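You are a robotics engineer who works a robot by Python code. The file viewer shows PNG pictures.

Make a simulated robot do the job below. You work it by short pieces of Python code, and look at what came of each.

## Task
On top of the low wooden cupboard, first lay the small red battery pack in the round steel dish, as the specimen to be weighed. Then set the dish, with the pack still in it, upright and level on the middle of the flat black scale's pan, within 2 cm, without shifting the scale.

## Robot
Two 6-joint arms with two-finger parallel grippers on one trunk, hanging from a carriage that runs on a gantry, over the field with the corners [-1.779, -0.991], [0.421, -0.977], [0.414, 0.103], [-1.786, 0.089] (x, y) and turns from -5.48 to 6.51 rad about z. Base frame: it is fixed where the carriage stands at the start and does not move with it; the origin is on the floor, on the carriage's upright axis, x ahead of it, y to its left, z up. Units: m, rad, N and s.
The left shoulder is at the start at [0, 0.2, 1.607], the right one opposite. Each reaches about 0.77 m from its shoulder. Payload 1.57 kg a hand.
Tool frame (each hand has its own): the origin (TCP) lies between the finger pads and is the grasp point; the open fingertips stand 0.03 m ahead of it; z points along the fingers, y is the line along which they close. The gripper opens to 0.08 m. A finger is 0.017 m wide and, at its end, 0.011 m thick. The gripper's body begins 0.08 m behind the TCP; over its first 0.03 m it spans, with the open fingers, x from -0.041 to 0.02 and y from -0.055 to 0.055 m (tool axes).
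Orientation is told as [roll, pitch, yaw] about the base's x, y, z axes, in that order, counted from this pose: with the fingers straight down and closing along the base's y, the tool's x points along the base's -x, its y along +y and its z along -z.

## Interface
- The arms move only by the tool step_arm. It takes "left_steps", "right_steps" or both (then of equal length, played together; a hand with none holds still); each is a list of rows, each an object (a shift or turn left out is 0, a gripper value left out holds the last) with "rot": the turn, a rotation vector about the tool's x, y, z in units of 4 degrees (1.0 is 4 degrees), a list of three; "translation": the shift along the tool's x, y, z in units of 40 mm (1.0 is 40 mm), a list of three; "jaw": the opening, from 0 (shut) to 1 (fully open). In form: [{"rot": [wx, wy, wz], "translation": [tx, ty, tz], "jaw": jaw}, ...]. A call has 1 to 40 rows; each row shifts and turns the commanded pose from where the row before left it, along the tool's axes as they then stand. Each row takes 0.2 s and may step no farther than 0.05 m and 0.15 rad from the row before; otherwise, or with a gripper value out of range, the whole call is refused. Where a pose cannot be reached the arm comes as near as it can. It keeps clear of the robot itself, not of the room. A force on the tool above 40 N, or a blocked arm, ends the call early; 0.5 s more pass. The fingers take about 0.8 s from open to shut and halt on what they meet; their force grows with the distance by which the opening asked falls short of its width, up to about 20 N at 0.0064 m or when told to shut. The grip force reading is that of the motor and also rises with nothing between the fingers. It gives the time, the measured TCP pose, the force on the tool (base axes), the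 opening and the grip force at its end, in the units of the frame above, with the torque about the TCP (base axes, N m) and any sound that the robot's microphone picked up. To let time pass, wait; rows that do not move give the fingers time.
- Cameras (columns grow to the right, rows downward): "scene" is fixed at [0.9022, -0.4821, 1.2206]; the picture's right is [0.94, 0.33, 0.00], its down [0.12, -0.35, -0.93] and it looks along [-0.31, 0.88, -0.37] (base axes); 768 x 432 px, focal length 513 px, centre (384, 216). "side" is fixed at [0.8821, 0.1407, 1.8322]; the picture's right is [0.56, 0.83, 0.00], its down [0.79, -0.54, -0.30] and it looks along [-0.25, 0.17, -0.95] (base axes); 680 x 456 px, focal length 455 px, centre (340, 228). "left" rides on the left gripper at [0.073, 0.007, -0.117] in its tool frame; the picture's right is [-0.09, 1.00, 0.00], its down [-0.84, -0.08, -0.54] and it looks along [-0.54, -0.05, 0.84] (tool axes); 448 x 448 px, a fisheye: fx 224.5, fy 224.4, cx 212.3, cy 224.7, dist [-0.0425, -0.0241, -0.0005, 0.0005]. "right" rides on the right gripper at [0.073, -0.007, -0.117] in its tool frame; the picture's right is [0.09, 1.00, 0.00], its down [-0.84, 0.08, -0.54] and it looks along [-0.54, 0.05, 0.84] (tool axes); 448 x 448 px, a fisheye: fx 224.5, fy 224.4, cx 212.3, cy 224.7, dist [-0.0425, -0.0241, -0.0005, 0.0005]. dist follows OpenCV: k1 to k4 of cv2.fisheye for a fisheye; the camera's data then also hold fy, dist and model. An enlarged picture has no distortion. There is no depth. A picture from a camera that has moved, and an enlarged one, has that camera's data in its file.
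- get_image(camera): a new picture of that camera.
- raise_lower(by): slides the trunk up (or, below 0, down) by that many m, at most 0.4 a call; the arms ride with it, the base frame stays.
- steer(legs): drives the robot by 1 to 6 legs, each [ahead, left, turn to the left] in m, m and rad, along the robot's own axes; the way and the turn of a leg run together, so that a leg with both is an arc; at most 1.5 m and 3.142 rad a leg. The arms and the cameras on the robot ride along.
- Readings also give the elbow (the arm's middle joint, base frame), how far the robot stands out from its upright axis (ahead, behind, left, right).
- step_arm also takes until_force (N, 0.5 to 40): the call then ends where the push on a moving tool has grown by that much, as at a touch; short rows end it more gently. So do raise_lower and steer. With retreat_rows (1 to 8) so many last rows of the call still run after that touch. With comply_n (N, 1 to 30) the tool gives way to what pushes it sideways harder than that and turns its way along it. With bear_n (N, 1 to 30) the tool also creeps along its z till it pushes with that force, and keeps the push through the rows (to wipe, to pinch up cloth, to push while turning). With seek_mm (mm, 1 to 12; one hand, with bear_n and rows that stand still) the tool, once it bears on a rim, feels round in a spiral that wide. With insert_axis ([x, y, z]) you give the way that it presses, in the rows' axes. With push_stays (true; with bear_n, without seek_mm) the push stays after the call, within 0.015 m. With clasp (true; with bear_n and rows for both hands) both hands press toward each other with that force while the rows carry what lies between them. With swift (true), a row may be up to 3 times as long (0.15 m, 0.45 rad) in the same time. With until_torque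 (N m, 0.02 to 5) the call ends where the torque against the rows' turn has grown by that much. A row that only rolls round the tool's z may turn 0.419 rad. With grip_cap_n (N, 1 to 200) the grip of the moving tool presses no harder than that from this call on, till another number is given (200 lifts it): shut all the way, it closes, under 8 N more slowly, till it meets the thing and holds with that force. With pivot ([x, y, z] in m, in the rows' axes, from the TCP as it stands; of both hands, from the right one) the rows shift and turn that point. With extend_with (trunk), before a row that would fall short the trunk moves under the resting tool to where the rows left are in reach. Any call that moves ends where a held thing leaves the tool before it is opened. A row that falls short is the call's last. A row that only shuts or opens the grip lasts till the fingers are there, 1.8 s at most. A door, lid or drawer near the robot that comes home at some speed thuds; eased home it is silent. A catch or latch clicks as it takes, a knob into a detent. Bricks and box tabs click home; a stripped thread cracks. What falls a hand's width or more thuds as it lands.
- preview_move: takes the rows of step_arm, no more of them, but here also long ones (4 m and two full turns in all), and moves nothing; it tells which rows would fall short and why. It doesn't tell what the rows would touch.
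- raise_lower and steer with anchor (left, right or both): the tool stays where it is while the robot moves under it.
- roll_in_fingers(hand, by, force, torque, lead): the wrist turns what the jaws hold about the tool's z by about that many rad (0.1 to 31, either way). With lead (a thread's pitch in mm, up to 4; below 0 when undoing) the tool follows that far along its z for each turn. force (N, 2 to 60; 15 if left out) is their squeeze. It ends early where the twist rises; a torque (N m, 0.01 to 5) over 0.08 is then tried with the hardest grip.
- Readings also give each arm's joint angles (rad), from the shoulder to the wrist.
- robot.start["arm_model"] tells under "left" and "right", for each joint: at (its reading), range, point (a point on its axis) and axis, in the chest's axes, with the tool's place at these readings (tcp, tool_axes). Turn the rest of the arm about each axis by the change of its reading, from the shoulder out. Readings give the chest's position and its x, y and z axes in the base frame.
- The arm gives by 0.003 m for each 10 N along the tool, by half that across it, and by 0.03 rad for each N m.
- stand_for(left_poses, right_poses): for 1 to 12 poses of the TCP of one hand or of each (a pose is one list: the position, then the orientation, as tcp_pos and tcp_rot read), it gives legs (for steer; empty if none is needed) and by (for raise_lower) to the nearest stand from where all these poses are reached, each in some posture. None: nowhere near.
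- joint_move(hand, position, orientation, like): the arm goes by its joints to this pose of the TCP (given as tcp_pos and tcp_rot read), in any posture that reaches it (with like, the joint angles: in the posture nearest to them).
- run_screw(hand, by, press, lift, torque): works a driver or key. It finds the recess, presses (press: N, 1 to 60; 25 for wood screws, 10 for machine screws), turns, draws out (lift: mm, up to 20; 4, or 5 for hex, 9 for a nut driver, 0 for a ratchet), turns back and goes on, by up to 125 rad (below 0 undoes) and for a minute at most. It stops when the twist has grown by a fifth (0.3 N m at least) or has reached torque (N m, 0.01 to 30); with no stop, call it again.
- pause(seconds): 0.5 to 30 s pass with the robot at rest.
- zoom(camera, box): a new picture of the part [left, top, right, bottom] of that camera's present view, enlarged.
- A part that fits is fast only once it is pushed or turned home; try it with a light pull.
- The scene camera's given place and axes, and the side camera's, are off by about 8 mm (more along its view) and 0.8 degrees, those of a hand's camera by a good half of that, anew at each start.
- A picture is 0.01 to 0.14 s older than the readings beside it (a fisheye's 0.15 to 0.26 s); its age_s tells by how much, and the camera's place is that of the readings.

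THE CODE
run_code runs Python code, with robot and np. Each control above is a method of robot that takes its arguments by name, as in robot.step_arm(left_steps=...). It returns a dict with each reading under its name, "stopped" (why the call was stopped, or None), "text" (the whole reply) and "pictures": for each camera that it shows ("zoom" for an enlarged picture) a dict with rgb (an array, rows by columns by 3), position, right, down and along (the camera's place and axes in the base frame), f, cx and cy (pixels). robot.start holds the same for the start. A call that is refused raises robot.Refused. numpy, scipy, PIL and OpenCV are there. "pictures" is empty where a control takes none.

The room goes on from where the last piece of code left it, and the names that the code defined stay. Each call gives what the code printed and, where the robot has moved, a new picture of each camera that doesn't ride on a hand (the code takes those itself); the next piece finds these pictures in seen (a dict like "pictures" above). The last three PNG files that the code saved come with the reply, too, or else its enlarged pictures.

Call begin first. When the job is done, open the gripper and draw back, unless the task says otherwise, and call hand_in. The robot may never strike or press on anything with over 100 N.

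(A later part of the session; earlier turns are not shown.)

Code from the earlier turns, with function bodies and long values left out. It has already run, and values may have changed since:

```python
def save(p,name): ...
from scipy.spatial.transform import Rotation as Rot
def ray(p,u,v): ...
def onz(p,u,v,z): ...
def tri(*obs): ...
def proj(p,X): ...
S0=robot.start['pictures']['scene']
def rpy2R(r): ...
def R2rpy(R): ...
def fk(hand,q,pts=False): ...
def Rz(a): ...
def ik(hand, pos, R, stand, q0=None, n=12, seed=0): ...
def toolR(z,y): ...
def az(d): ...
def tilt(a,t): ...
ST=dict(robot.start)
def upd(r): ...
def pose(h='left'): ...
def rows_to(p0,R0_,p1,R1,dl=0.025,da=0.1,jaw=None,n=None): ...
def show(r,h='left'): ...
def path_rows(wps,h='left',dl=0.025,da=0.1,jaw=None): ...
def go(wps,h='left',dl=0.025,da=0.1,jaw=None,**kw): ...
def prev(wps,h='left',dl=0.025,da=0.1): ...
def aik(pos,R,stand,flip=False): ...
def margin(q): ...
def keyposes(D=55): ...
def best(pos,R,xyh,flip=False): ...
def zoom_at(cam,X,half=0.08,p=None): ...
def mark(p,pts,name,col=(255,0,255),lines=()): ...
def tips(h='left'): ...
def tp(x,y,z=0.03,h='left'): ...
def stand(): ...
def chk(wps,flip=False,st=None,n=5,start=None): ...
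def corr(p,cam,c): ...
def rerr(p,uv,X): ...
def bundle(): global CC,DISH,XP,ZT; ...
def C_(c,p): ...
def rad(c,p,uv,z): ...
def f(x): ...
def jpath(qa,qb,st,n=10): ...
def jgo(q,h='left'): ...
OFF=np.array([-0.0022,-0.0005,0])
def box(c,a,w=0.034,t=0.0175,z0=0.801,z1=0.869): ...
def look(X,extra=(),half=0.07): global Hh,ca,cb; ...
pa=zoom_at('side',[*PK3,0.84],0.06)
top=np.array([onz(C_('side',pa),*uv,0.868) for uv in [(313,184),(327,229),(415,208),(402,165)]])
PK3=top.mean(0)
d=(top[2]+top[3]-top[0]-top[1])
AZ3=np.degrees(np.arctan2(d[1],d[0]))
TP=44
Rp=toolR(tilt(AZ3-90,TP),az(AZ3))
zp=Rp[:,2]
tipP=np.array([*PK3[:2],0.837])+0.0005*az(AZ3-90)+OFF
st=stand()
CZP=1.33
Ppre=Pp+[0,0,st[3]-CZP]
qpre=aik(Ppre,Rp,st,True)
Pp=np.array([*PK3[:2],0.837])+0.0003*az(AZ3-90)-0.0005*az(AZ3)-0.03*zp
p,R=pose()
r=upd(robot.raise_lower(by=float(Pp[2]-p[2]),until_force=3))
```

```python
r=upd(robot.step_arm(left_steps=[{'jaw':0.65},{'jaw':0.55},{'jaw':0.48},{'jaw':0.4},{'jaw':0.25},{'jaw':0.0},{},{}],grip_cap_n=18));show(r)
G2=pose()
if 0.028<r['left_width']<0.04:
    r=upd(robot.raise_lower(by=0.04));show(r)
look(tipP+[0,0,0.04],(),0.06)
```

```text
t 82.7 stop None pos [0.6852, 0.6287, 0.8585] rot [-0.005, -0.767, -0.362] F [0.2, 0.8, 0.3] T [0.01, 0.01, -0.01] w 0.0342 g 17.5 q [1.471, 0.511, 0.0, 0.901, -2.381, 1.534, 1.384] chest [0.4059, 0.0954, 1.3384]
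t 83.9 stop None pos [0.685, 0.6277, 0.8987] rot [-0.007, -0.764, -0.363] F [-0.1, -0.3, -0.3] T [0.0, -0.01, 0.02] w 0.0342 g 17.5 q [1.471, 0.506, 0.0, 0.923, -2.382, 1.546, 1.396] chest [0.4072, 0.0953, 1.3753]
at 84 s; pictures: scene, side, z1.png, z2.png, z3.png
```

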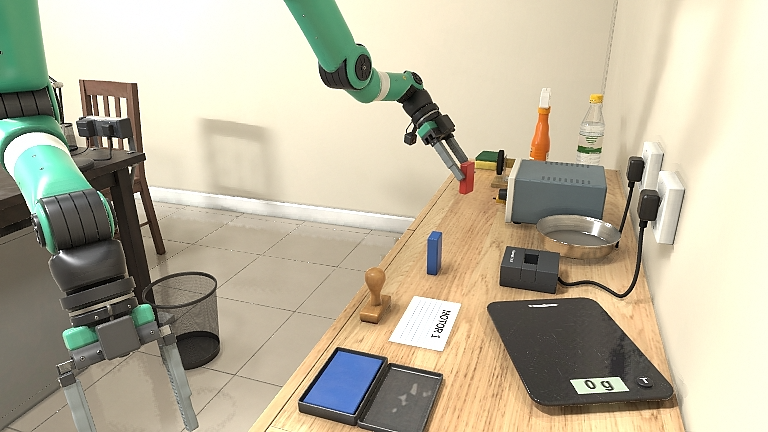

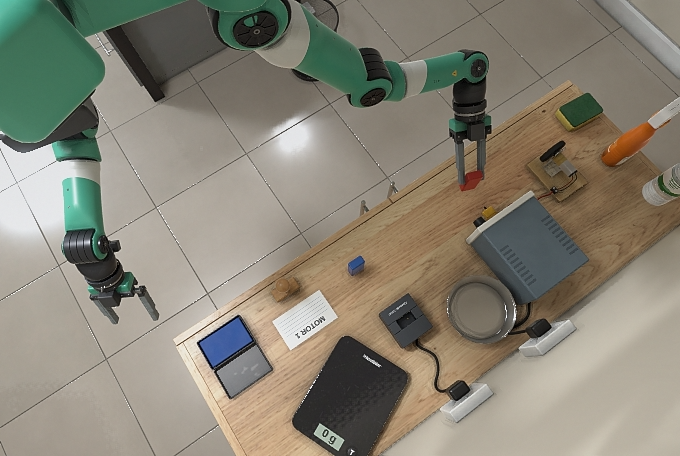

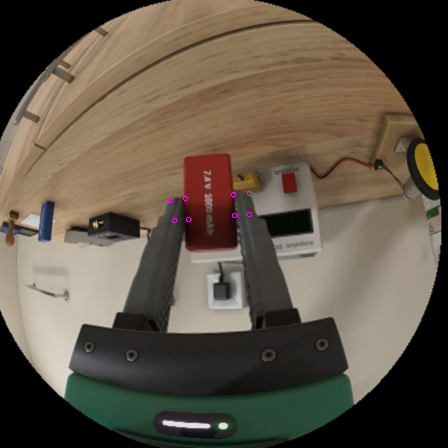

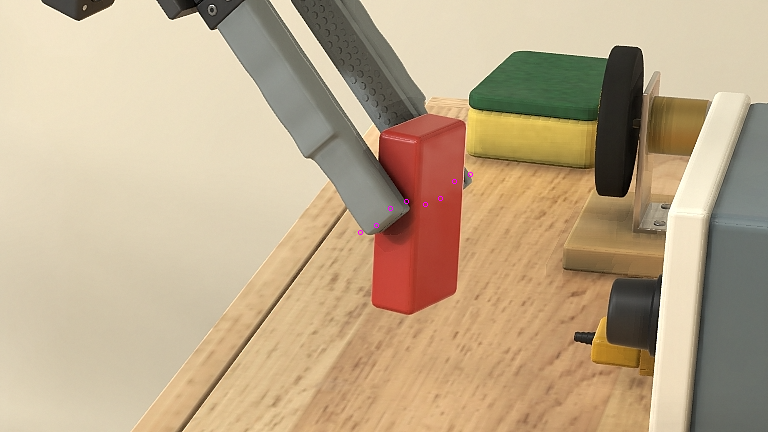

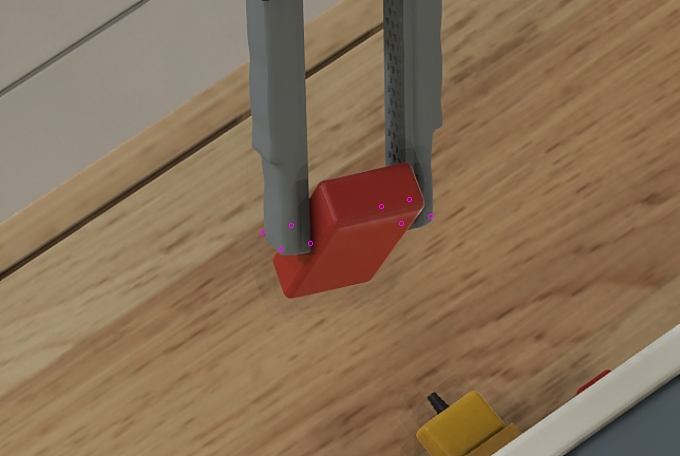

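```python
r=upd(robot.raise_lower(by=0.115));show(r)
Fp=np.stack([az(AZ3-90),az(AZ3),[0,0,1.]],1);Cp=np.array([*PK3[:2],0.835])
Rrel=G2[1].T@Fp;Crel=G2[1].T@(Cp-G2[0]);print(Crel)
aL=-2
Fl=np.stack([[0,0,-1.],az(aL-90),-az(aL)],1)
Rl=Fl@Rrel.T;Cl=np.array([DISH[0]+0.003,DISH[1]-0.002,0.803+0.0093])
Pl=Cl-Rl@Crel;print(Pl,Rl)
print(best(Pl,Rl,stand()[:3],True))
st=stand();p,R=pose();CZL=1.365
Pabove=Pl+[0,0,st[3]-CZL]
Pm=np.array([0.78,0.53,p[2]]);Rm=toolR(tilt(-12,45),az(78))
wp=[(Pm,Rm),(Pm,Rm@Rz(np.pi/2)),(Pm,Rm@Rz(np.pi)),(Pabove,Rl)]
chk(wp,True,n=3)
```

```text
t 86.0 stop None pos [0.6859, 0.6275, 1.0136] rot [-0.007, -0.764, -0.363] F [0.7, 0.3, -0.3] T [0.0, 0.02, 0.02] w 0.0342 g 17.3 q [1.471, 0.506, 0.0, 0.918, -2.382, 1.543, 1.393] chest [0.408, 0.095, 1.492]
[ 0.0004 -0.0009  0.0323]
[0.9256 0.463  0.8344] [[ 0.6936 -0.0313  0.7197]
 [-0.0225 -0.9995 -0.0218]
 [ 0.72   -0.001  -0.694 ]]
(1.0, 1.38, 1.36, 0.4, array([ 0.65,  0.44,  0.  ,  0.8 , -2.46,  0.62, -0.97]))
0.33 [ 1.37  0.38  0.    1.13 -2.37  1.5   1.56] 0.49
0.67 [ 1.26  0.27  0.    1.29 -2.37  1.42  1.71] 0.49
1.0 [ 1.13  0.2   0.    1.39 -2.4   1.31  1.87] 0.46
0.33 [ 1.13  0.2   0.    1.39 -2.4   1.31  1.34] 0.46
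0.67 [ 1.13  0.2   0.    1.39 -2.4   1.31  0.82] 0.46
1.0 [ 1.13  0.2   0.    1.39 -2.4   1.31  0.3 ] 0.46
0.33 [ 1.13  0.2   0.    1.39 -2.4   1.31 -0.23] 0.46
0.67 [ 1.13  0.2   0.    1.39 -2.4   1.31 -0.75] 0.46
1.0 [ 1.13  0.2   0.    1.39 -2.4   1.31 -1.27] 0.46
0.33 [ 0.96  0.23  0.    1.27 -2.43  1.09 -1.16] 0.43
0.67 [ 0.8   0.3   0.    1.08 -2.46  0.86 -1.05] 0.4
1.0 [ 0.65  0.45  0.    0.75 -2.43  0.59 -1.01] 0.43
at 86 s; pictures: scene, side
```

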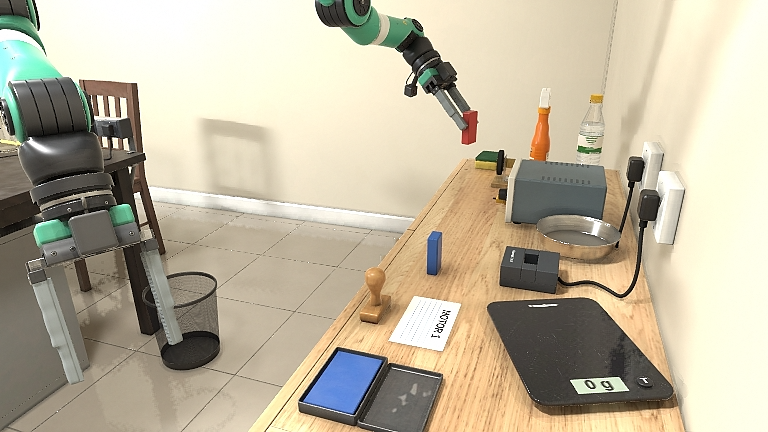

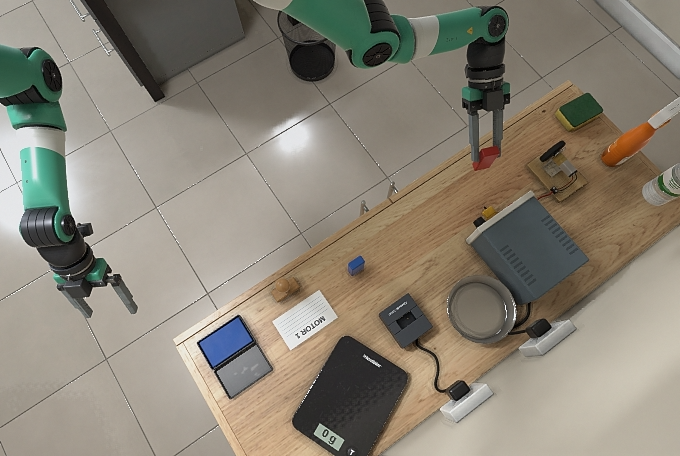

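```python
go(wp[:1],dl=0.015)
go(wp[1:3],da=0.1)
go([(Pabove+[-0.012,0,0],Rl)],dl=0.012)
def packpts():
    p,R=pose();c=p+R@Crel;F=R@Rrel
    return [c+F@np.array([i*.009,j*.0172,k*.034]) for i in(-1,1) for j in(-1,1) for k in(-1,1)]
def ring(c,r,z,n=24): return [np.array([c[0]+r*np.cos(a),c[1]+r*np.sin(a),z]) for a in np.linspace(0,2*np.pi,n,endpoint=False)]
look([0.94,0.465,0.89],packpts()+ring(DISH,DISH[3],DISH[2]),0.11)
```

```text
t 88.6 stop None pos [0.7798, 0.5293, 1.0132] rot [0.01, -0.786, -0.214] F [-0.2, 0.3, -1.3] T [0.0, -0.02, -0.03] w 0.0342 g 17.2 q [1.122, 0.194, 0.0, 1.396, -2.4, 1.304, 1.869] chest [0.408, 0.095, 1.492]
   err mm [-0.2 -0.7 -0.4] deg [ 0.3887 -0.1188  0.144 ]
t 95.5 stop None pos [0.7801, 0.5297, 1.0136] rot [0.012, 0.784, 2.945] F [0.6, 0.5, -1.1] T [0.0, 0.01, 0.03] w 0.0342 g 16.8 q [1.124, 0.204, 0.0, 1.386, -2.4, 1.316, -1.264] chest [0.408, 0.095, 1.492]
   err mm [ 0.1 -0.3  0. ] deg [-0.4604  0.1766  0.2502]
t 98.8 stop None pos [0.9146, 0.4647, 0.9613] rot [-0.005, 0.809, 3.107] F [-0.6, -0.1, -0.4] T [0.02, 0.0, 0.0] w 0.0342 g 16.9 q [0.668, 0.398, 0.0, 0.84, -2.45, 0.625, -0.99] chest [0.408, 0.095, 1.492]
   err mm [ 0.9865  1.7194 -0.1386] deg [ 0.1301 -0.3029  0.0184]
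at 99 s; pictures: scene, side, z1.png, z2.png, z3.png
```

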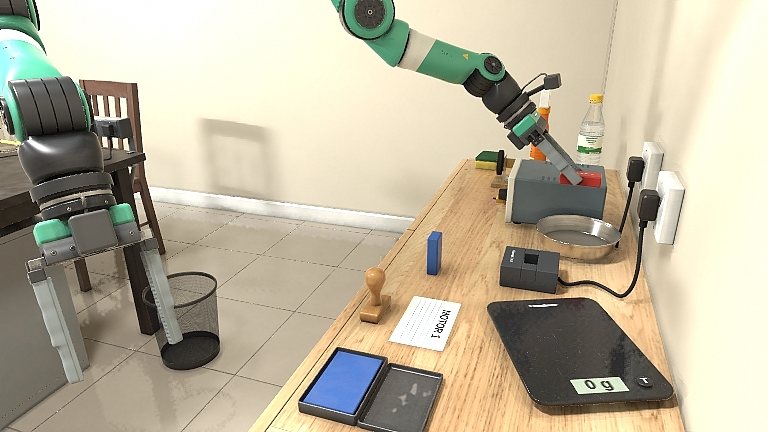

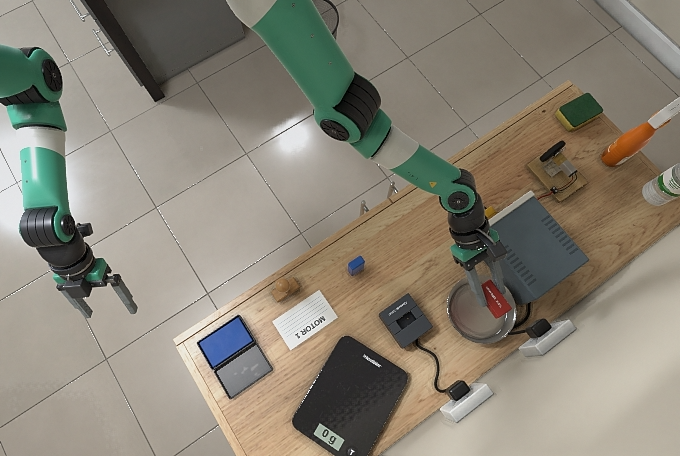

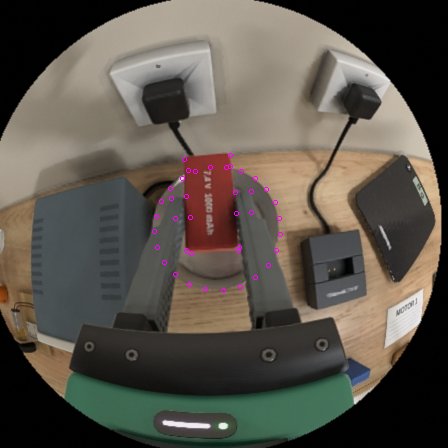

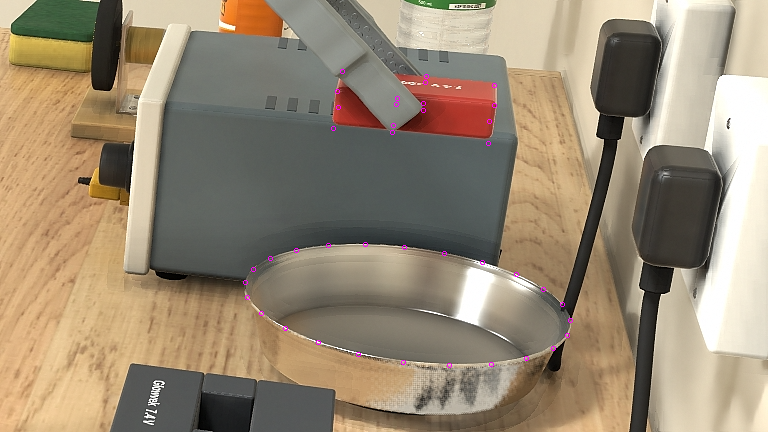

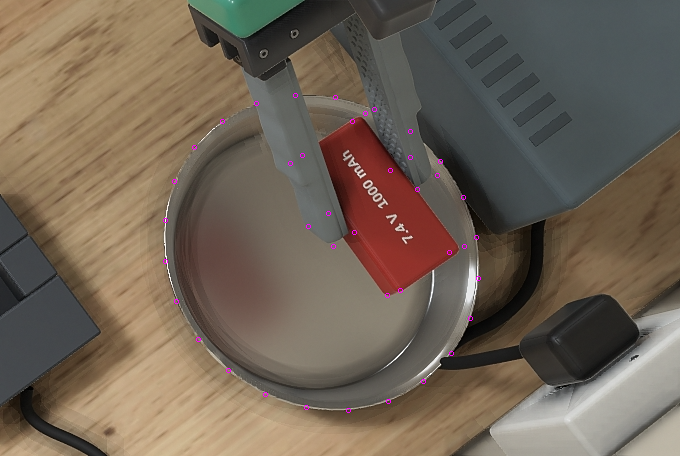

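```python
p,R=pose()
r=upd(robot.raise_lower(by=-0.07));show(r)
p,R=pose()
Rl2=Rot.from_rotvec(np.radians(0.8)*az(90)).as_matrix()@Rl
go([([Pl[0]-0.002,Pl[1],p[2]-0.005],Rl2)],dl=0.003)
p,R=pose()
r=upd(robot.raise_lower(by=float(Pl[2]+0.012-p[2]),until_force=3));show(r)
look([0.94,0.465,0.84],ring(DISH,DISH[3],DISH[2]),0.08)
```

```text
t 100.1 stop None pos [0.9144, 0.4646, 0.8921] rot [-0.004, 0.809, 3.107] F [-0.5, 0.7, -0.9] T [-0.02, 0.03, 0.01] w 0.0342 g 17.0 q [0.667, 0.396, 0.0, 0.848, -2.457, 0.63, -0.981] chest [0.4073, 0.0967, 1.4214]
t 101.5 stop None pos [0.922, 0.4629, 0.8867] rot [0.002, 0.786, 3.108] F [0.1, -0.2, -1.6] T [-0.04, 0.04, -0.01] w 0.0342 g 17.5 q [0.648, 0.459, 0.0, 0.731, -2.452, 0.59, -0.99] chest [0.4074, 0.0967, 1.4216]
   err mm [-1.6135 -0.0806 -0.4   ] deg [-0.1069  0.2235 -0.2115]
t 104.6 stop None pos [0.9222, 0.4607, 0.8472] rot [0.002, 0.786, 3.108] F [0.4, 1.1, -1.2] T [0.01, 0.03, -0.01] w 0.0342 g 16.9 q [0.648, 0.459, 0.0, 0.73, -2.45, 0.588, -0.991] chest [0.4069, 0.0956, 1.3814]
at 105 s; pictures: scene, side, z1.png, z2.png, z3.png
```

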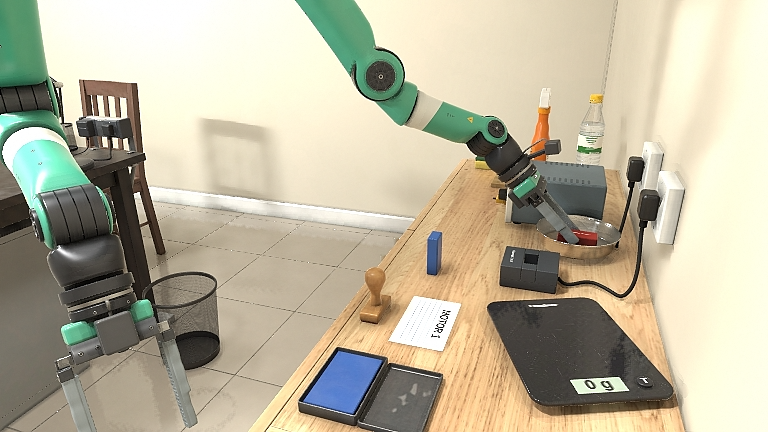

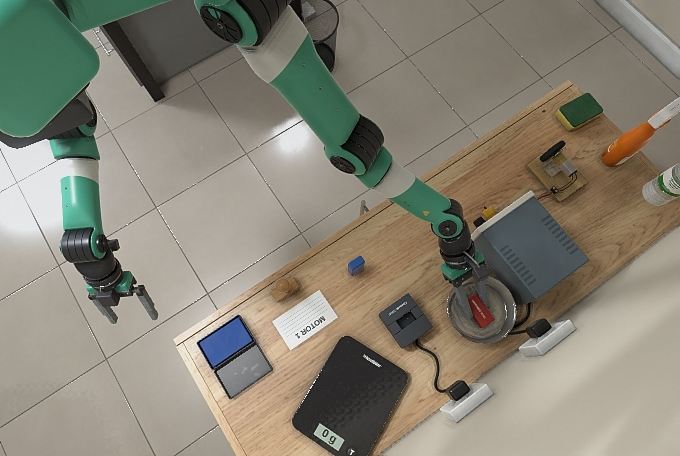

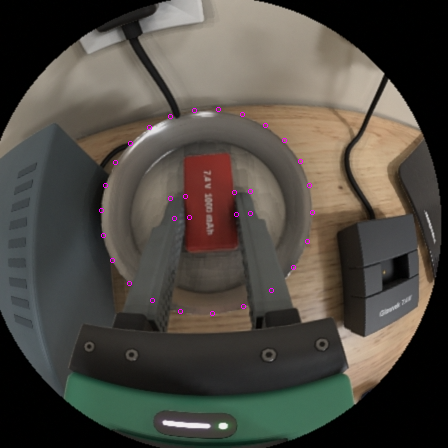

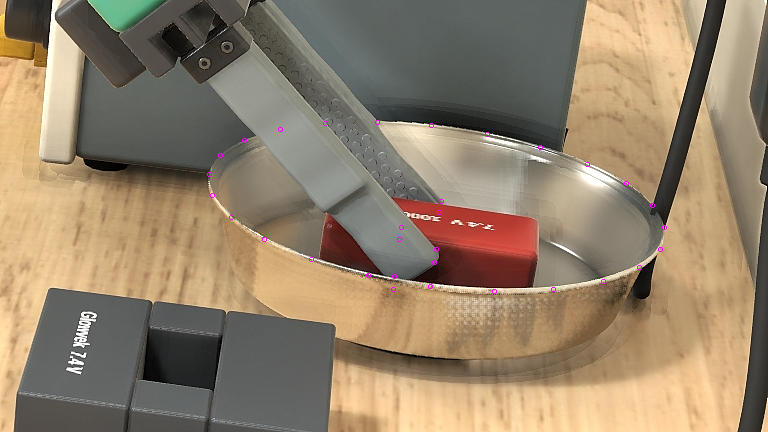

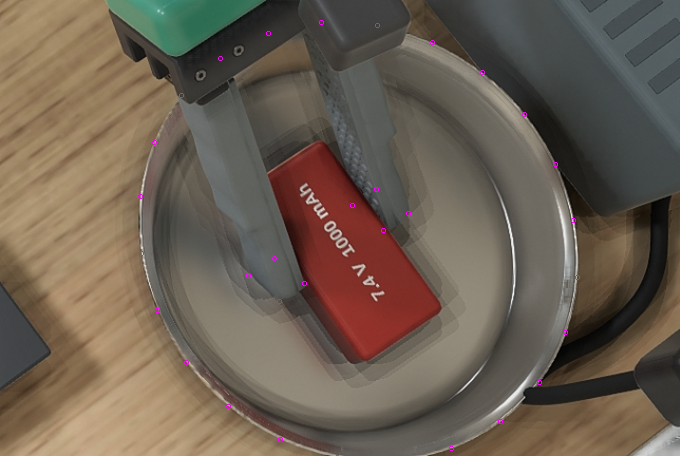

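```python
p,R=pose()
r=go([([p[0]+0.001,p[1]+0.002,Pl[2]-0.005],R)],dl=0.001,until_force=2.0)
r=upd(robot.pause(seconds=0.6));show(r)
look([0.94,0.465,0.83],ring(DISH,DISH[3],DISH[2]),0.08)
```

```text
t 106.4 stop stopped in row 6 (left hand): the force on the tool changed by as much as was asked; the commanded pose now lies on the row's line, as far along as the tool got pos [0.9233, 0.4645, 0.8445] rot [-0.004, 0.791, 3.104] F [-0.6, -0.3, 0.1] T [0.01, -0.07, 0.02] w 0.0342 g 17.3 q [0.649, 0.476, 0.0, 0.677, -2.405, 0.56, -1.045] chest [0.407, 0.0957, 1.3813]
   err mm [ 0.1     1.8    15.0614] deg [ 0.232  -0.2949  0.0147]
t 107.0 stop None pos [0.9227, 0.4634, 0.8434] rot [-0.004, 0.791, 3.104] F [0.4, -0.4, 0.0] T [0.04, -0.03, 0.0] w 0.0342 g 17.3 q [0.649, 0.471, 0.0, 0.688, -2.41, 0.565, -1.04] chest [0.407, 0.0956, 1.3814]
at 107 s; pictures: scene, side, z1.png, z2.png, z3.png
```

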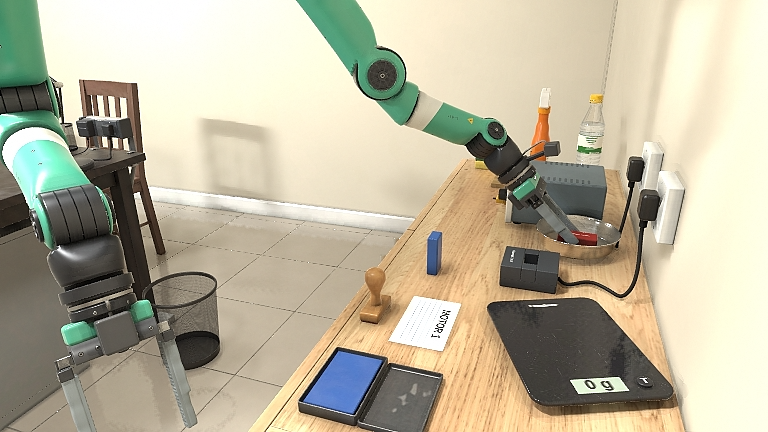

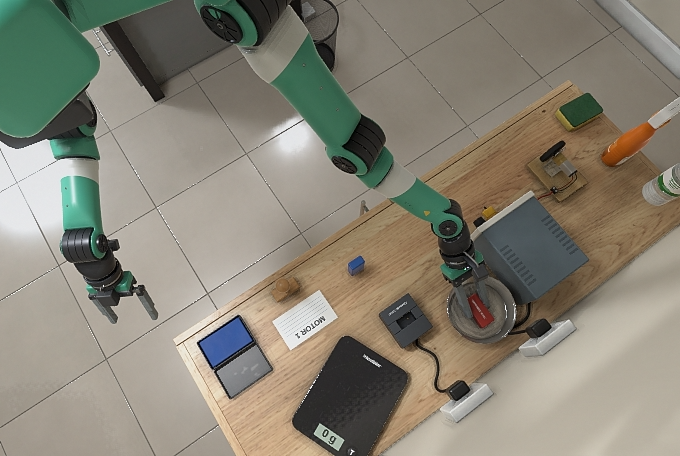

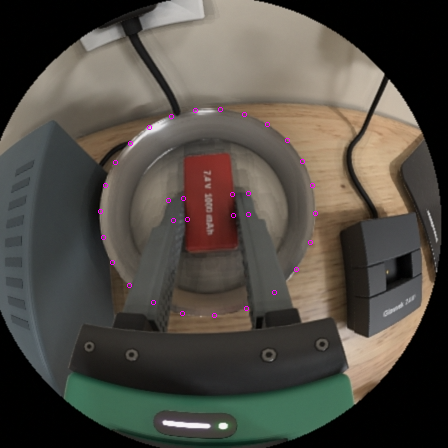

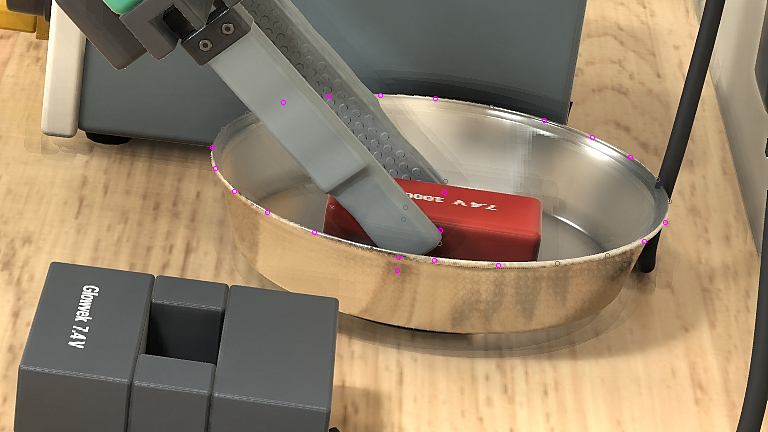

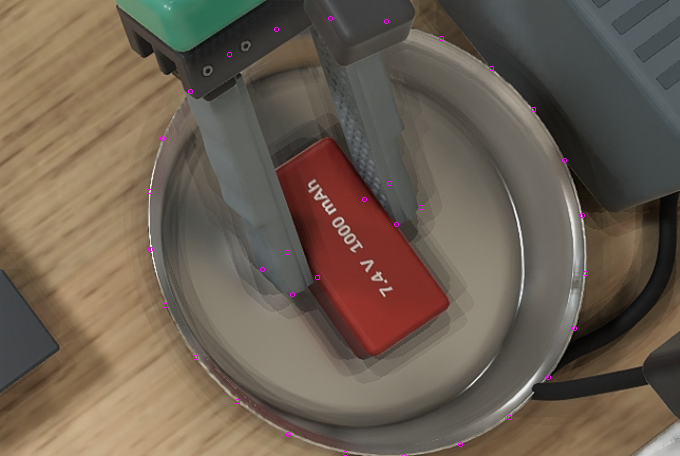

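```python
p,R=pose()
r=upd(robot.raise_lower(by=-0.005,until_force=3.0));show(r)
r=upd(robot.pause(seconds=0.8));show(r)
```

```text
t 108.0 stop the force on the tool changed by as much as was asked; the commanded pose is now the measured one pos [0.9228, 0.4636, 0.843] rot [-0.004, 0.794, 3.106] F [0.4, 0.6, 0.3] T [-0.02, -0.11, 0.04] w 0.0342 g 17.1 q [0.651, 0.468, 0.0, 0.693, -2.409, 0.565, -1.04] chest [0.4081, 0.0953, 1.3795]
t 108.8 stop None pos [0.9228, 0.4636, 0.8432] rot [-0.002, 0.792, 3.104] F [0.9, 0.3, 0.1] T [0.01, -0.06, -0.01] w 0.0342 g 17.7 q [0.651, 0.469, 0.0, 0.691, -2.412, 0.567, -1.038] chest [0.408, 0.0953, 1.3797]
at 109 s; pictures: scene, side
```

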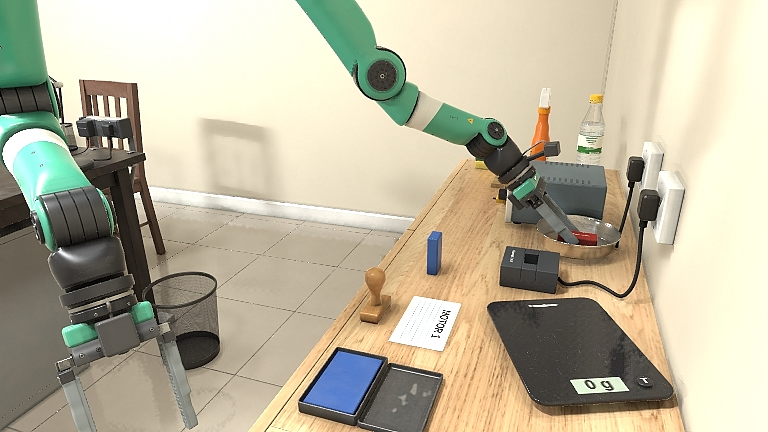

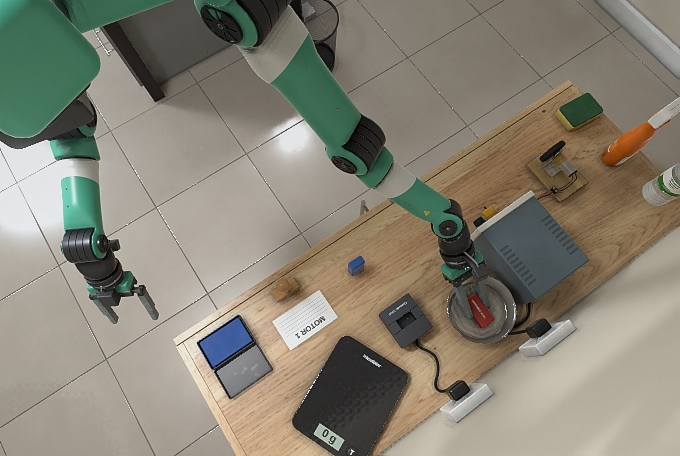

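```python
r=upd(robot.step_arm(left_steps=[{'jaw':0.4},{'jaw':0.46},{'jaw':0.52},{'jaw':0.6},{}]));show(r)
r=upd(robot.raise_lower(by=0.06));show(r)
r=upd(robot.raise_lower(by=0.06));show(r)
look([0.945,0.465,0.83],ring(DISH,DISH[3],DISH[2]),0.085)
```

```text
t 110.4 stop None pos [0.9228, 0.4636, 0.8432] rot [-0.004, 0.792, 3.103] F [-0.4, 0.1, 0.4] T [0.01, -0.03, -0.02] w 0.0482 g 0.1 q [0.651, 0.469, 0.0, 0.691, -2.41, 0.565, -1.038] chest [0.408, 0.0952, 1.3797]
t 111.7 stop None pos [0.9229, 0.4628, 0.904] rot [-0.003, 0.792, 3.104] F [0.3, 0.2, 0.2] T [-0.01, 0.01, 0.03] w 0.0482 g 0.2 q [0.651, 0.471, 0.0, 0.686, -2.407, 0.564, -1.044] chest [0.4076, 0.0959, 1.4408]
t 113.1 stop None pos [0.9225, 0.4635, 0.9638] rot [-0.003, 0.792, 3.104] F [-0.2, 0.1, 0.3] T [-0.02, -0.01, 0.02] w 0.0482 g 0.1 q [0.651, 0.471, 0.0, 0.688, -2.409, 0.565, -1.04] chest [0.4071, 0.0965, 1.5006]
at 113 s; pictures: scene, side, z1.png, z2.png, z3.png
```

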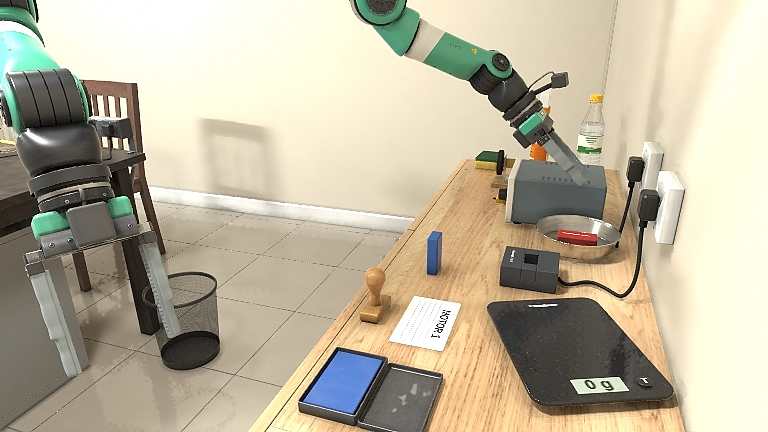

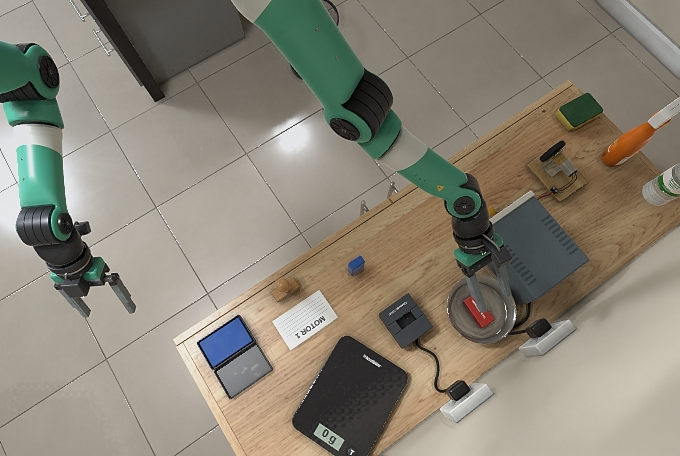

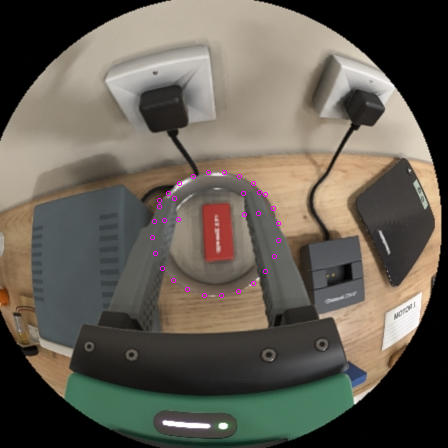

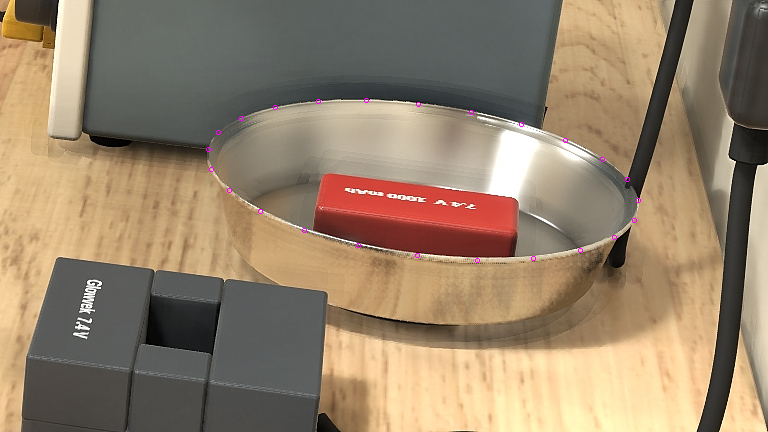

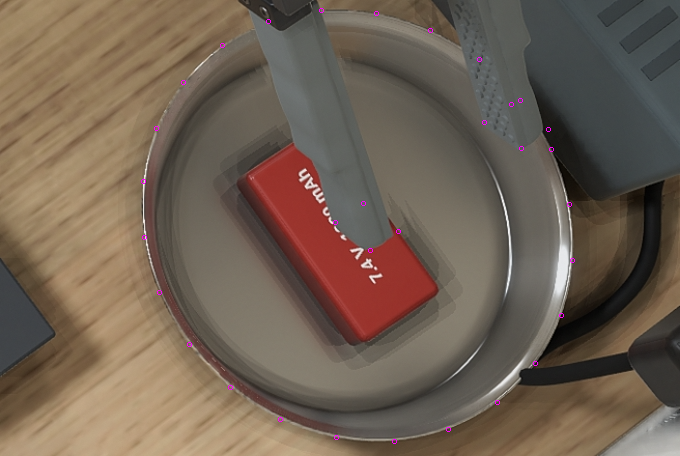

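```python
e1=zoom_at('scene',[0.885,0.465,0.825],0.03)
u,v=proj(C_('scene',S0),[0.885,0.465,0.825])[0]
e1=robot.zoom(camera='scene',box=[520,200,630,262])['pictures']['zoom']
save(e1,'z1.png')
prof=[(0.075,0.841),(0.072,0.835),(0.069,0.822),(0.066,0.81),(0.06,0.802)]
ln=[ring(DISH,r_,z_,72)+ring(DISH,r_,z_,72)[:1] for r_,z_ in prof]
mark(C_('scene',e1),[],'z2.png',lines=ln)
e2=robot.zoom(camera='left',box=[150,160,290,300])['pictures']['zoom'];save(e2,'z3.png')
```

```text
at 113 s; pictures: z1.png, z2.png, z3.png
```

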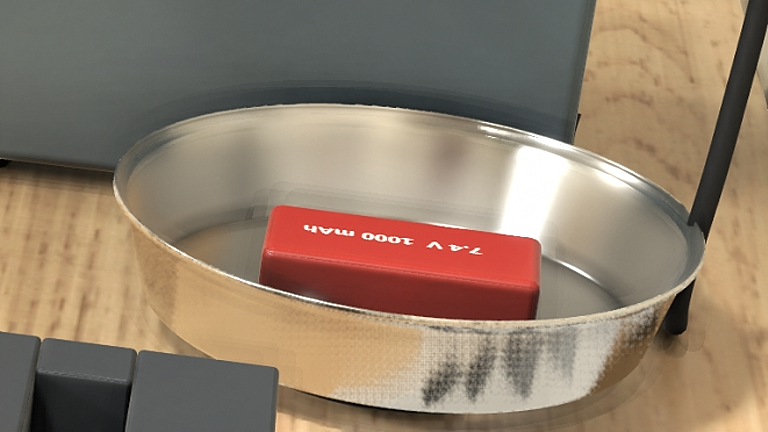

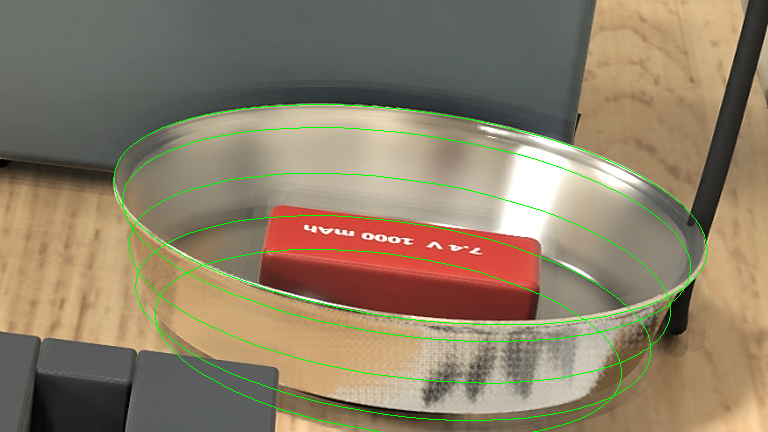

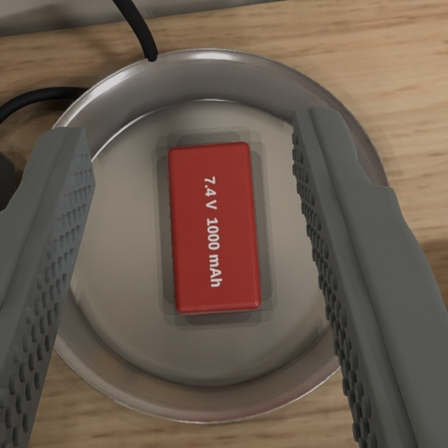

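```python
DC=np.array([DISH[0]+0.0005,DISH[1],0])
def rimpose(a,t=18,ztip=0.817,c=DC,rt=0.0652):
    z=tilt(a,t);x=az(a+90);R=np.stack([x,np.cross(z,x),z],1)
    tip=c-rt*az(a)+[0,0,ztip]
    return tip-0.03*z,R
for hd in (-0.3,-0.5,-0.7,-0.9,-1.1):
    for a in (15,25,35,45):
        print(hd,a,best(*rimpose(a),(0.408,0.095,hd)))
```

```text
-0.3 15 (1.43, 1.45, 1.45, 0.22, array([ 0.7 ,  0.53,  0.  ,  0.52,  0.06, -0.74, -1.74]))
-0.3 25 (1.43, 1.45, 1.45, 0.22, array([ 0.63,  0.53,  0.  ,  0.53, -0.05, -0.74, -1.43]))
-0.3 35 (1.43, 1.45, 1.44, 0.13, array([ 0.56,  0.51,  0.  ,  0.6 , -0.14, -0.83, -1.14]))
-0.3 45 (1.43, 1.43, 1.43, 0.08, array([ 0.5 ,  0.55,  0.  ,  0.58, -0.22, -0.88, -0.87]))
-0.5 15 (1.45, 1.47, 1.47, 0.24, array([ 0.98,  0.44,  0.  ,  0.59,  0.1 , -0.72, -1.85]))
-0.5 25 (1.45, 1.48, 1.47, 0.23, array([ 0.91,  0.42,  0.  ,  0.62, -0.01, -0.73, -1.53]))
-0.5 35 (1.45, 1.47, 1.47, 0.24, array([ 0.83,  0.45,  0.  ,  0.57, -0.13, -0.72, -1.21]))
-0.5 45 (1.45, 1.46, 1.46, 0.16, array([ 0.77,  0.46,  0.  ,  0.6 , -0.22, -0.8 , -0.92]))
-0.7 15 (1.46, 1.49, 1.48, 0.23, array([ 1.29,  0.38,  0.  ,  0.65,  0.15, -0.73, -1.99]))
-0.7 25 (1.46, 1.49, 1.49, 0.24, array([ 1.21,  0.4 ,  0.  ,  0.54,  0.04, -0.63, -1.67]))
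-0.7 35 (1.46, 1.49, 1.48, 0.23, array([ 1.13,  0.35,  0.  ,  0.69, -0.08, -0.73, -1.34]))
-0.7 45 (1.46, 1.48, 1.48, 0.24, array([ 1.06,  0.4 ,  0.  ,  0.6 , -0.19, -0.72, -1.02]))
-0.9 15 (1.46, 1.49, 1.49, 0.24, array([ 1.61,  0.4 ,  0.  ,  0.54,  0.22, -0.67, -2.17]))
-0.9 25 (1.46, 1.5, 1.49, 0.28, array([ 1.53,  0.35,  0.  ,  0.64,  0.1 , -0.68, -1.83]))
-0.9 35 (1.46, 1.5, 1.49, 0.28, array([ 1.45,  0.34,  0.  ,  0.66, -0.03, -0.68, -1.49]))
-0.9 45 (1.46, 1.49, 1.49, 0.28, array([ 1.38,  0.37,  0.  ,  0.61, -0.15, -0.68, -1.16]))
-1.1 15 (1.45, 1.49, 1.47, 0.15, array([-1.21, -1.  ,  0.  ,  0.75, -1.49, -0.17,  2.51]))
-1.1 25 None
-1.1 35 (1.46, 1.5, 1.47, 0.09, array([ 1.78,  0.27,  0.  ,  0.88,  0.03, -0.83, -1.66]))
-1.1 45 (1.46, 1.5, 1.48, 0.17, array([ 1.7 ,  0.31,  0.  ,  0.76, -0.08, -0.76, -1.34]))
at 113 s; pictures: none, as the robot has not moved
```

```python
r=upd(robot.raise_lower(by=0.125));show(r)
p,R=pose()
wp=[(p+[-0.12,0.06,0.03],R)];chk(wp,True,n=3)
go(wp,dl=0.02)
aG=25;Pg,Rg=rimpose(aG)
qg=aik(Pg,Rg,(0.408,0.095,-0.7,1.476));print(Pg,qg)
jpath(ST['left_joint angles'],qg,stand())
```

```text
t 115.2 stop None pos [0.9223, 0.4634, 1.0879] rot [-0.001, 0.79, 3.107] F [-0.5, 0.3, 0.8] T [0.03, 0.01, -0.01] w 0.0482 g 0.2 q [0.649, 0.466, 0.0, 0.702, -2.421, 0.572, -1.028] chest [0.4065, 0.0956, 1.6245]
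0.33 [ 0.76  0.32  0.    1.   -2.48  0.75 -1.  ] 0.38
0.67 [ 0.88  0.22  0.    1.19 -2.47  0.9  -1.05] 0.39
1.0 [ 1.01  0.16  0.    1.32 -2.45  1.04 -1.12] 0.42
t 117.2 stop None pos [0.8028, 0.5223, 1.1186] rot [-0.003, 0.792, 3.105] F [-0.2, -0.2, 0.2] T [0.03, 0.02, 0.02] w 0.0482 g 0.0 q [1.007, 0.159, 0.0, 1.321, -2.445, 1.033, -1.115] chest [0.4065, 0.0956, 1.6245]
   err mm [ 0.5 -1.1  0.7] deg [ 0.0764 -0.1174 -0.0331]
[0.8791 0.4337 0.8455] [ 1.2107  0.3269  0.      0.7523  0.033  -0.7661 -1.6654]
0.0 [0.8032 0.522  1.1182] [ 0.7113 -0.0245 -0.7024]
0.1 [0.8312 0.5476 1.1506] [ 0.8497  0.062  -0.5236]
0.2 [0.8411 0.5855 1.1798] [ 0.9101  0.2052 -0.36  ]
0.3 [0.8328 0.631  1.1982] [ 0.8905  0.3835 -0.2448]
0.4 [0.8081 0.6768 1.2008] [ 0.8003  0.5648 -0.2014]
0.5 [0.7717 0.7148 1.1853] [ 0.6593  0.7129 -0.239 ]
0.6 [0.7298 0.7375 1.1536] [ 0.4952  0.7951 -0.3501]
0.7 [0.6894 0.74   1.1106] [ 0.3392  0.7891 -0.5121]
0.8 [0.6571 0.7206 1.064 ] [ 0.2205  0.6879 -0.6915]
0.9 [0.638  0.6818 1.0225] [ 0.1613  0.5019 -0.8498]
1.0 [0.6344 0.6292 0.994 ] [ 0.172   0.2568 -0.951 ]
at 117 s; pictures: scene, side
```

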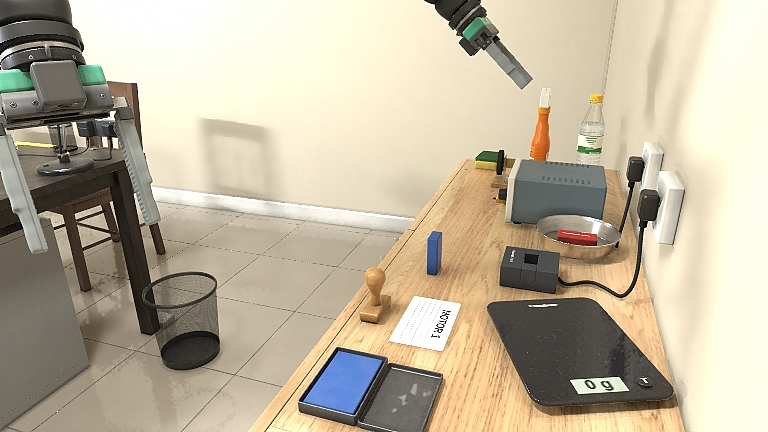

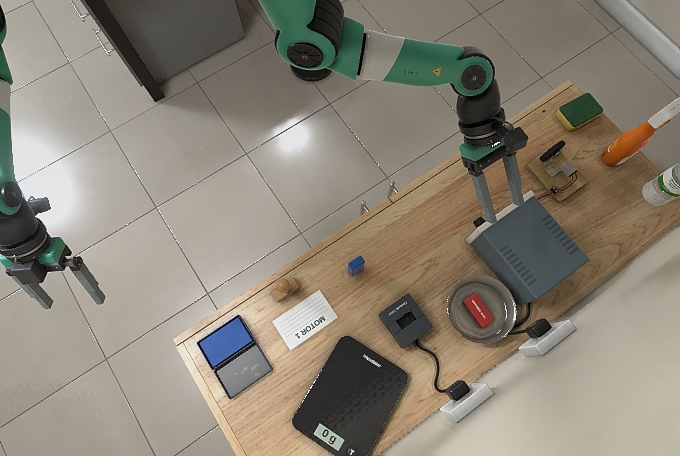

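```python
jgo(qg)
hd=ST['robot x, y, heading'][2]
r=upd(robot.steer(legs=[[0,0,-0.7-hd]]));show(r);print(ST['robot x, y, heading'],ST['right_tcp_pos'])
r=upd(robot.step_arm(left_steps=[{'jaw':0.28}]));show(r)
Hh=robot.get_image(camera='left')['pictures']['left'];mark(C_('left',Hh),ring(DISH,DISH[3],DISH[2]),'z1.png')
save(robot.get_image(camera='right')['pictures']['right'],'z2.png')
```

```text
t 120.7 stop None pos [0.6342, 0.629, 0.9935] rot [0.318, 0.002, -0.59] F [-0.4, -0.1, 0.5] T [0.01, 0.02, 0.0] w 0.0482 g 0.0 q [1.208, 0.328, 0.0, 0.742, 0.031, -0.756, -1.662] chest [0.4068, 0.0958, 1.6261]
t 122.7 stop None pos [0.8781, 0.4344, 0.9938] rot [0.316, -0.001, -1.133] F [-0.2, -1.0, -0.3] T [-0.04, 0.01, 0.02] w 0.0482 g 0.0 q [1.21, 0.332, 0.0, 0.735, 0.031, -0.75, -1.662] chest [0.4068, 0.0958, 1.6261]
[0.4069, 0.0949, -0.699] [0.3582, -0.192, 1.0669]
t 123.7 stop None pos [0.8781, 0.4343, 0.9937] rot [0.316, -0.001, -1.133] F [-0.4, 0.0, 0.3] T [-0.03, -0.02, 0.03] w 0.0221 g 0.0 q [1.21, 0.332, 0.0, 0.733, 0.031, -0.75, -1.663] chest [0.4068, 0.0958, 1.6261]
at 124 s; pictures: scene, side, z1.png, z2.png
```

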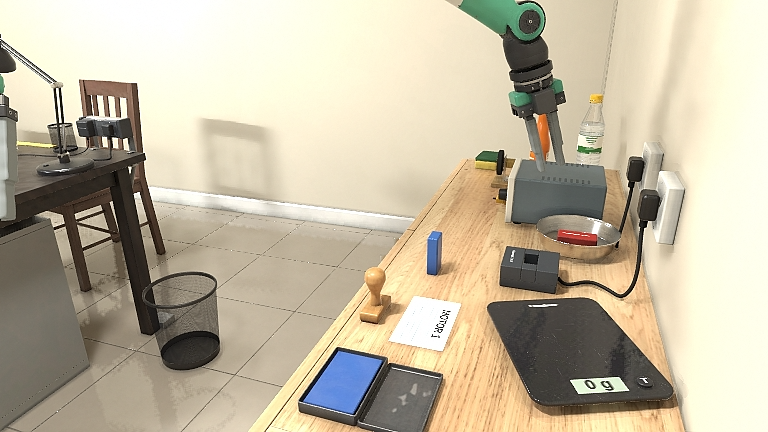

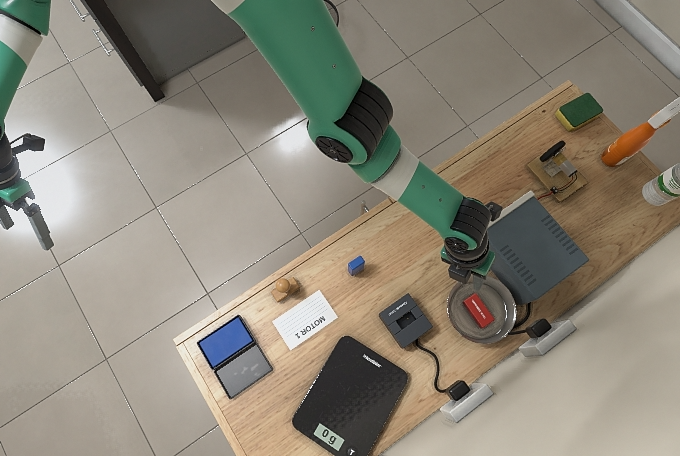

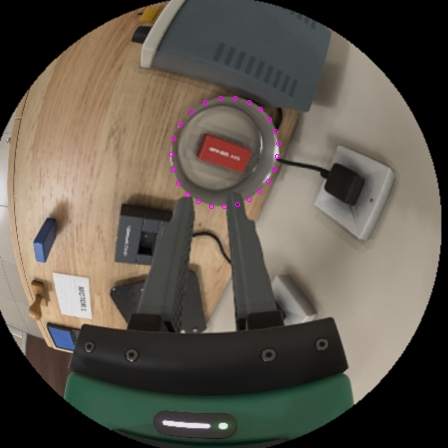

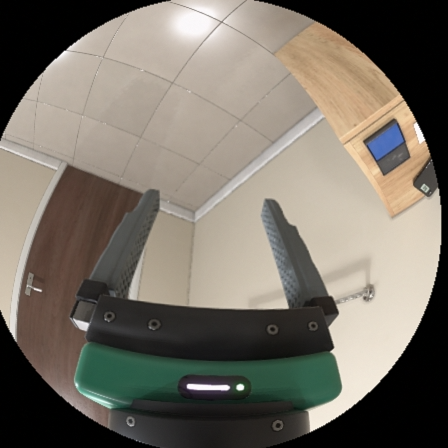

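```python
zg=Rg[:,2];Pa=Pg-0.034*zg
st=list(stand());st[3]=1.488
chk([(Pg,Rg)],st=st,start=(Pa,Rg),n=3);print(aik(Pa,Rg,st))
p,R=pose();dz=ST['chest position'][2]-1.488
go([(Pa+[0,0,dz],Rg)],dl=0.006)
r=upd(robot.raise_lower(by=-0.09));show(r)
p,R=pose()
r=upd(robot.raise_lower(by=float(Pa[2]-p[2]),until_force=3));show(r);print(Pa)
look(Pg+[0.02,0,0],ring(DISH,DISH[3],DISH[2]),0.06)
```

```text
0.33 [ 1.21  0.26  0.    0.9   0.03 -0.85 -1.66] 0.11
0.67 [ 1.21  0.32  0.    0.76  0.03 -0.77 -1.66] 0.19
1.0 [ 1.21  0.39  0.    0.57  0.04 -0.65 -1.67] 0.31
[ 1.2075  0.2217  0.      1.0176  0.0278 -0.9261 -1.6562]
t 125.2 stop None pos [0.8694, 0.4287, 1.0143] rot [0.316, -0.001, -1.133] F [-0.5, 0.0, -0.2] T [0.03, 0.02, 0.01] w 0.0221 g 0.1 q [1.208, 0.22, 0.0, 1.018, 0.026, -0.922, -1.655] chest [0.4068, 0.0958, 1.6261]
   err mm [-0.2181 -0.5307 -1.6676] deg [-0.0073 -0.1198  0.0839]
t 126.8 stop None pos [0.8705, 0.4287, 0.9264] rot [0.318, -0.001, -1.133] F [-0.5, 0.3, -0.1] T [0.0, 0.02, 0.01] w 0.0221 g 0.0 q [1.208, 0.22, 0.0, 1.023, 0.026, -0.925, -1.655] chest [0.407, 0.0951, 1.5359]
t 130.4 stop None pos [0.8699, 0.429, 0.8765] rot [0.316, -0.001, -1.133] F [0.2, -0.3, -0.3] T [-0.02, -0.03, -0.04] w 0.0221 g 0.1 q [1.208, 0.222, 0.0, 1.009, 0.028, -0.916, -1.655] chest [0.4077, 0.0963, 1.4882]
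[0.8696 0.4292 0.8779]
at 130 s; pictures: scene, side, z1.png, z2.png, z3.png
```

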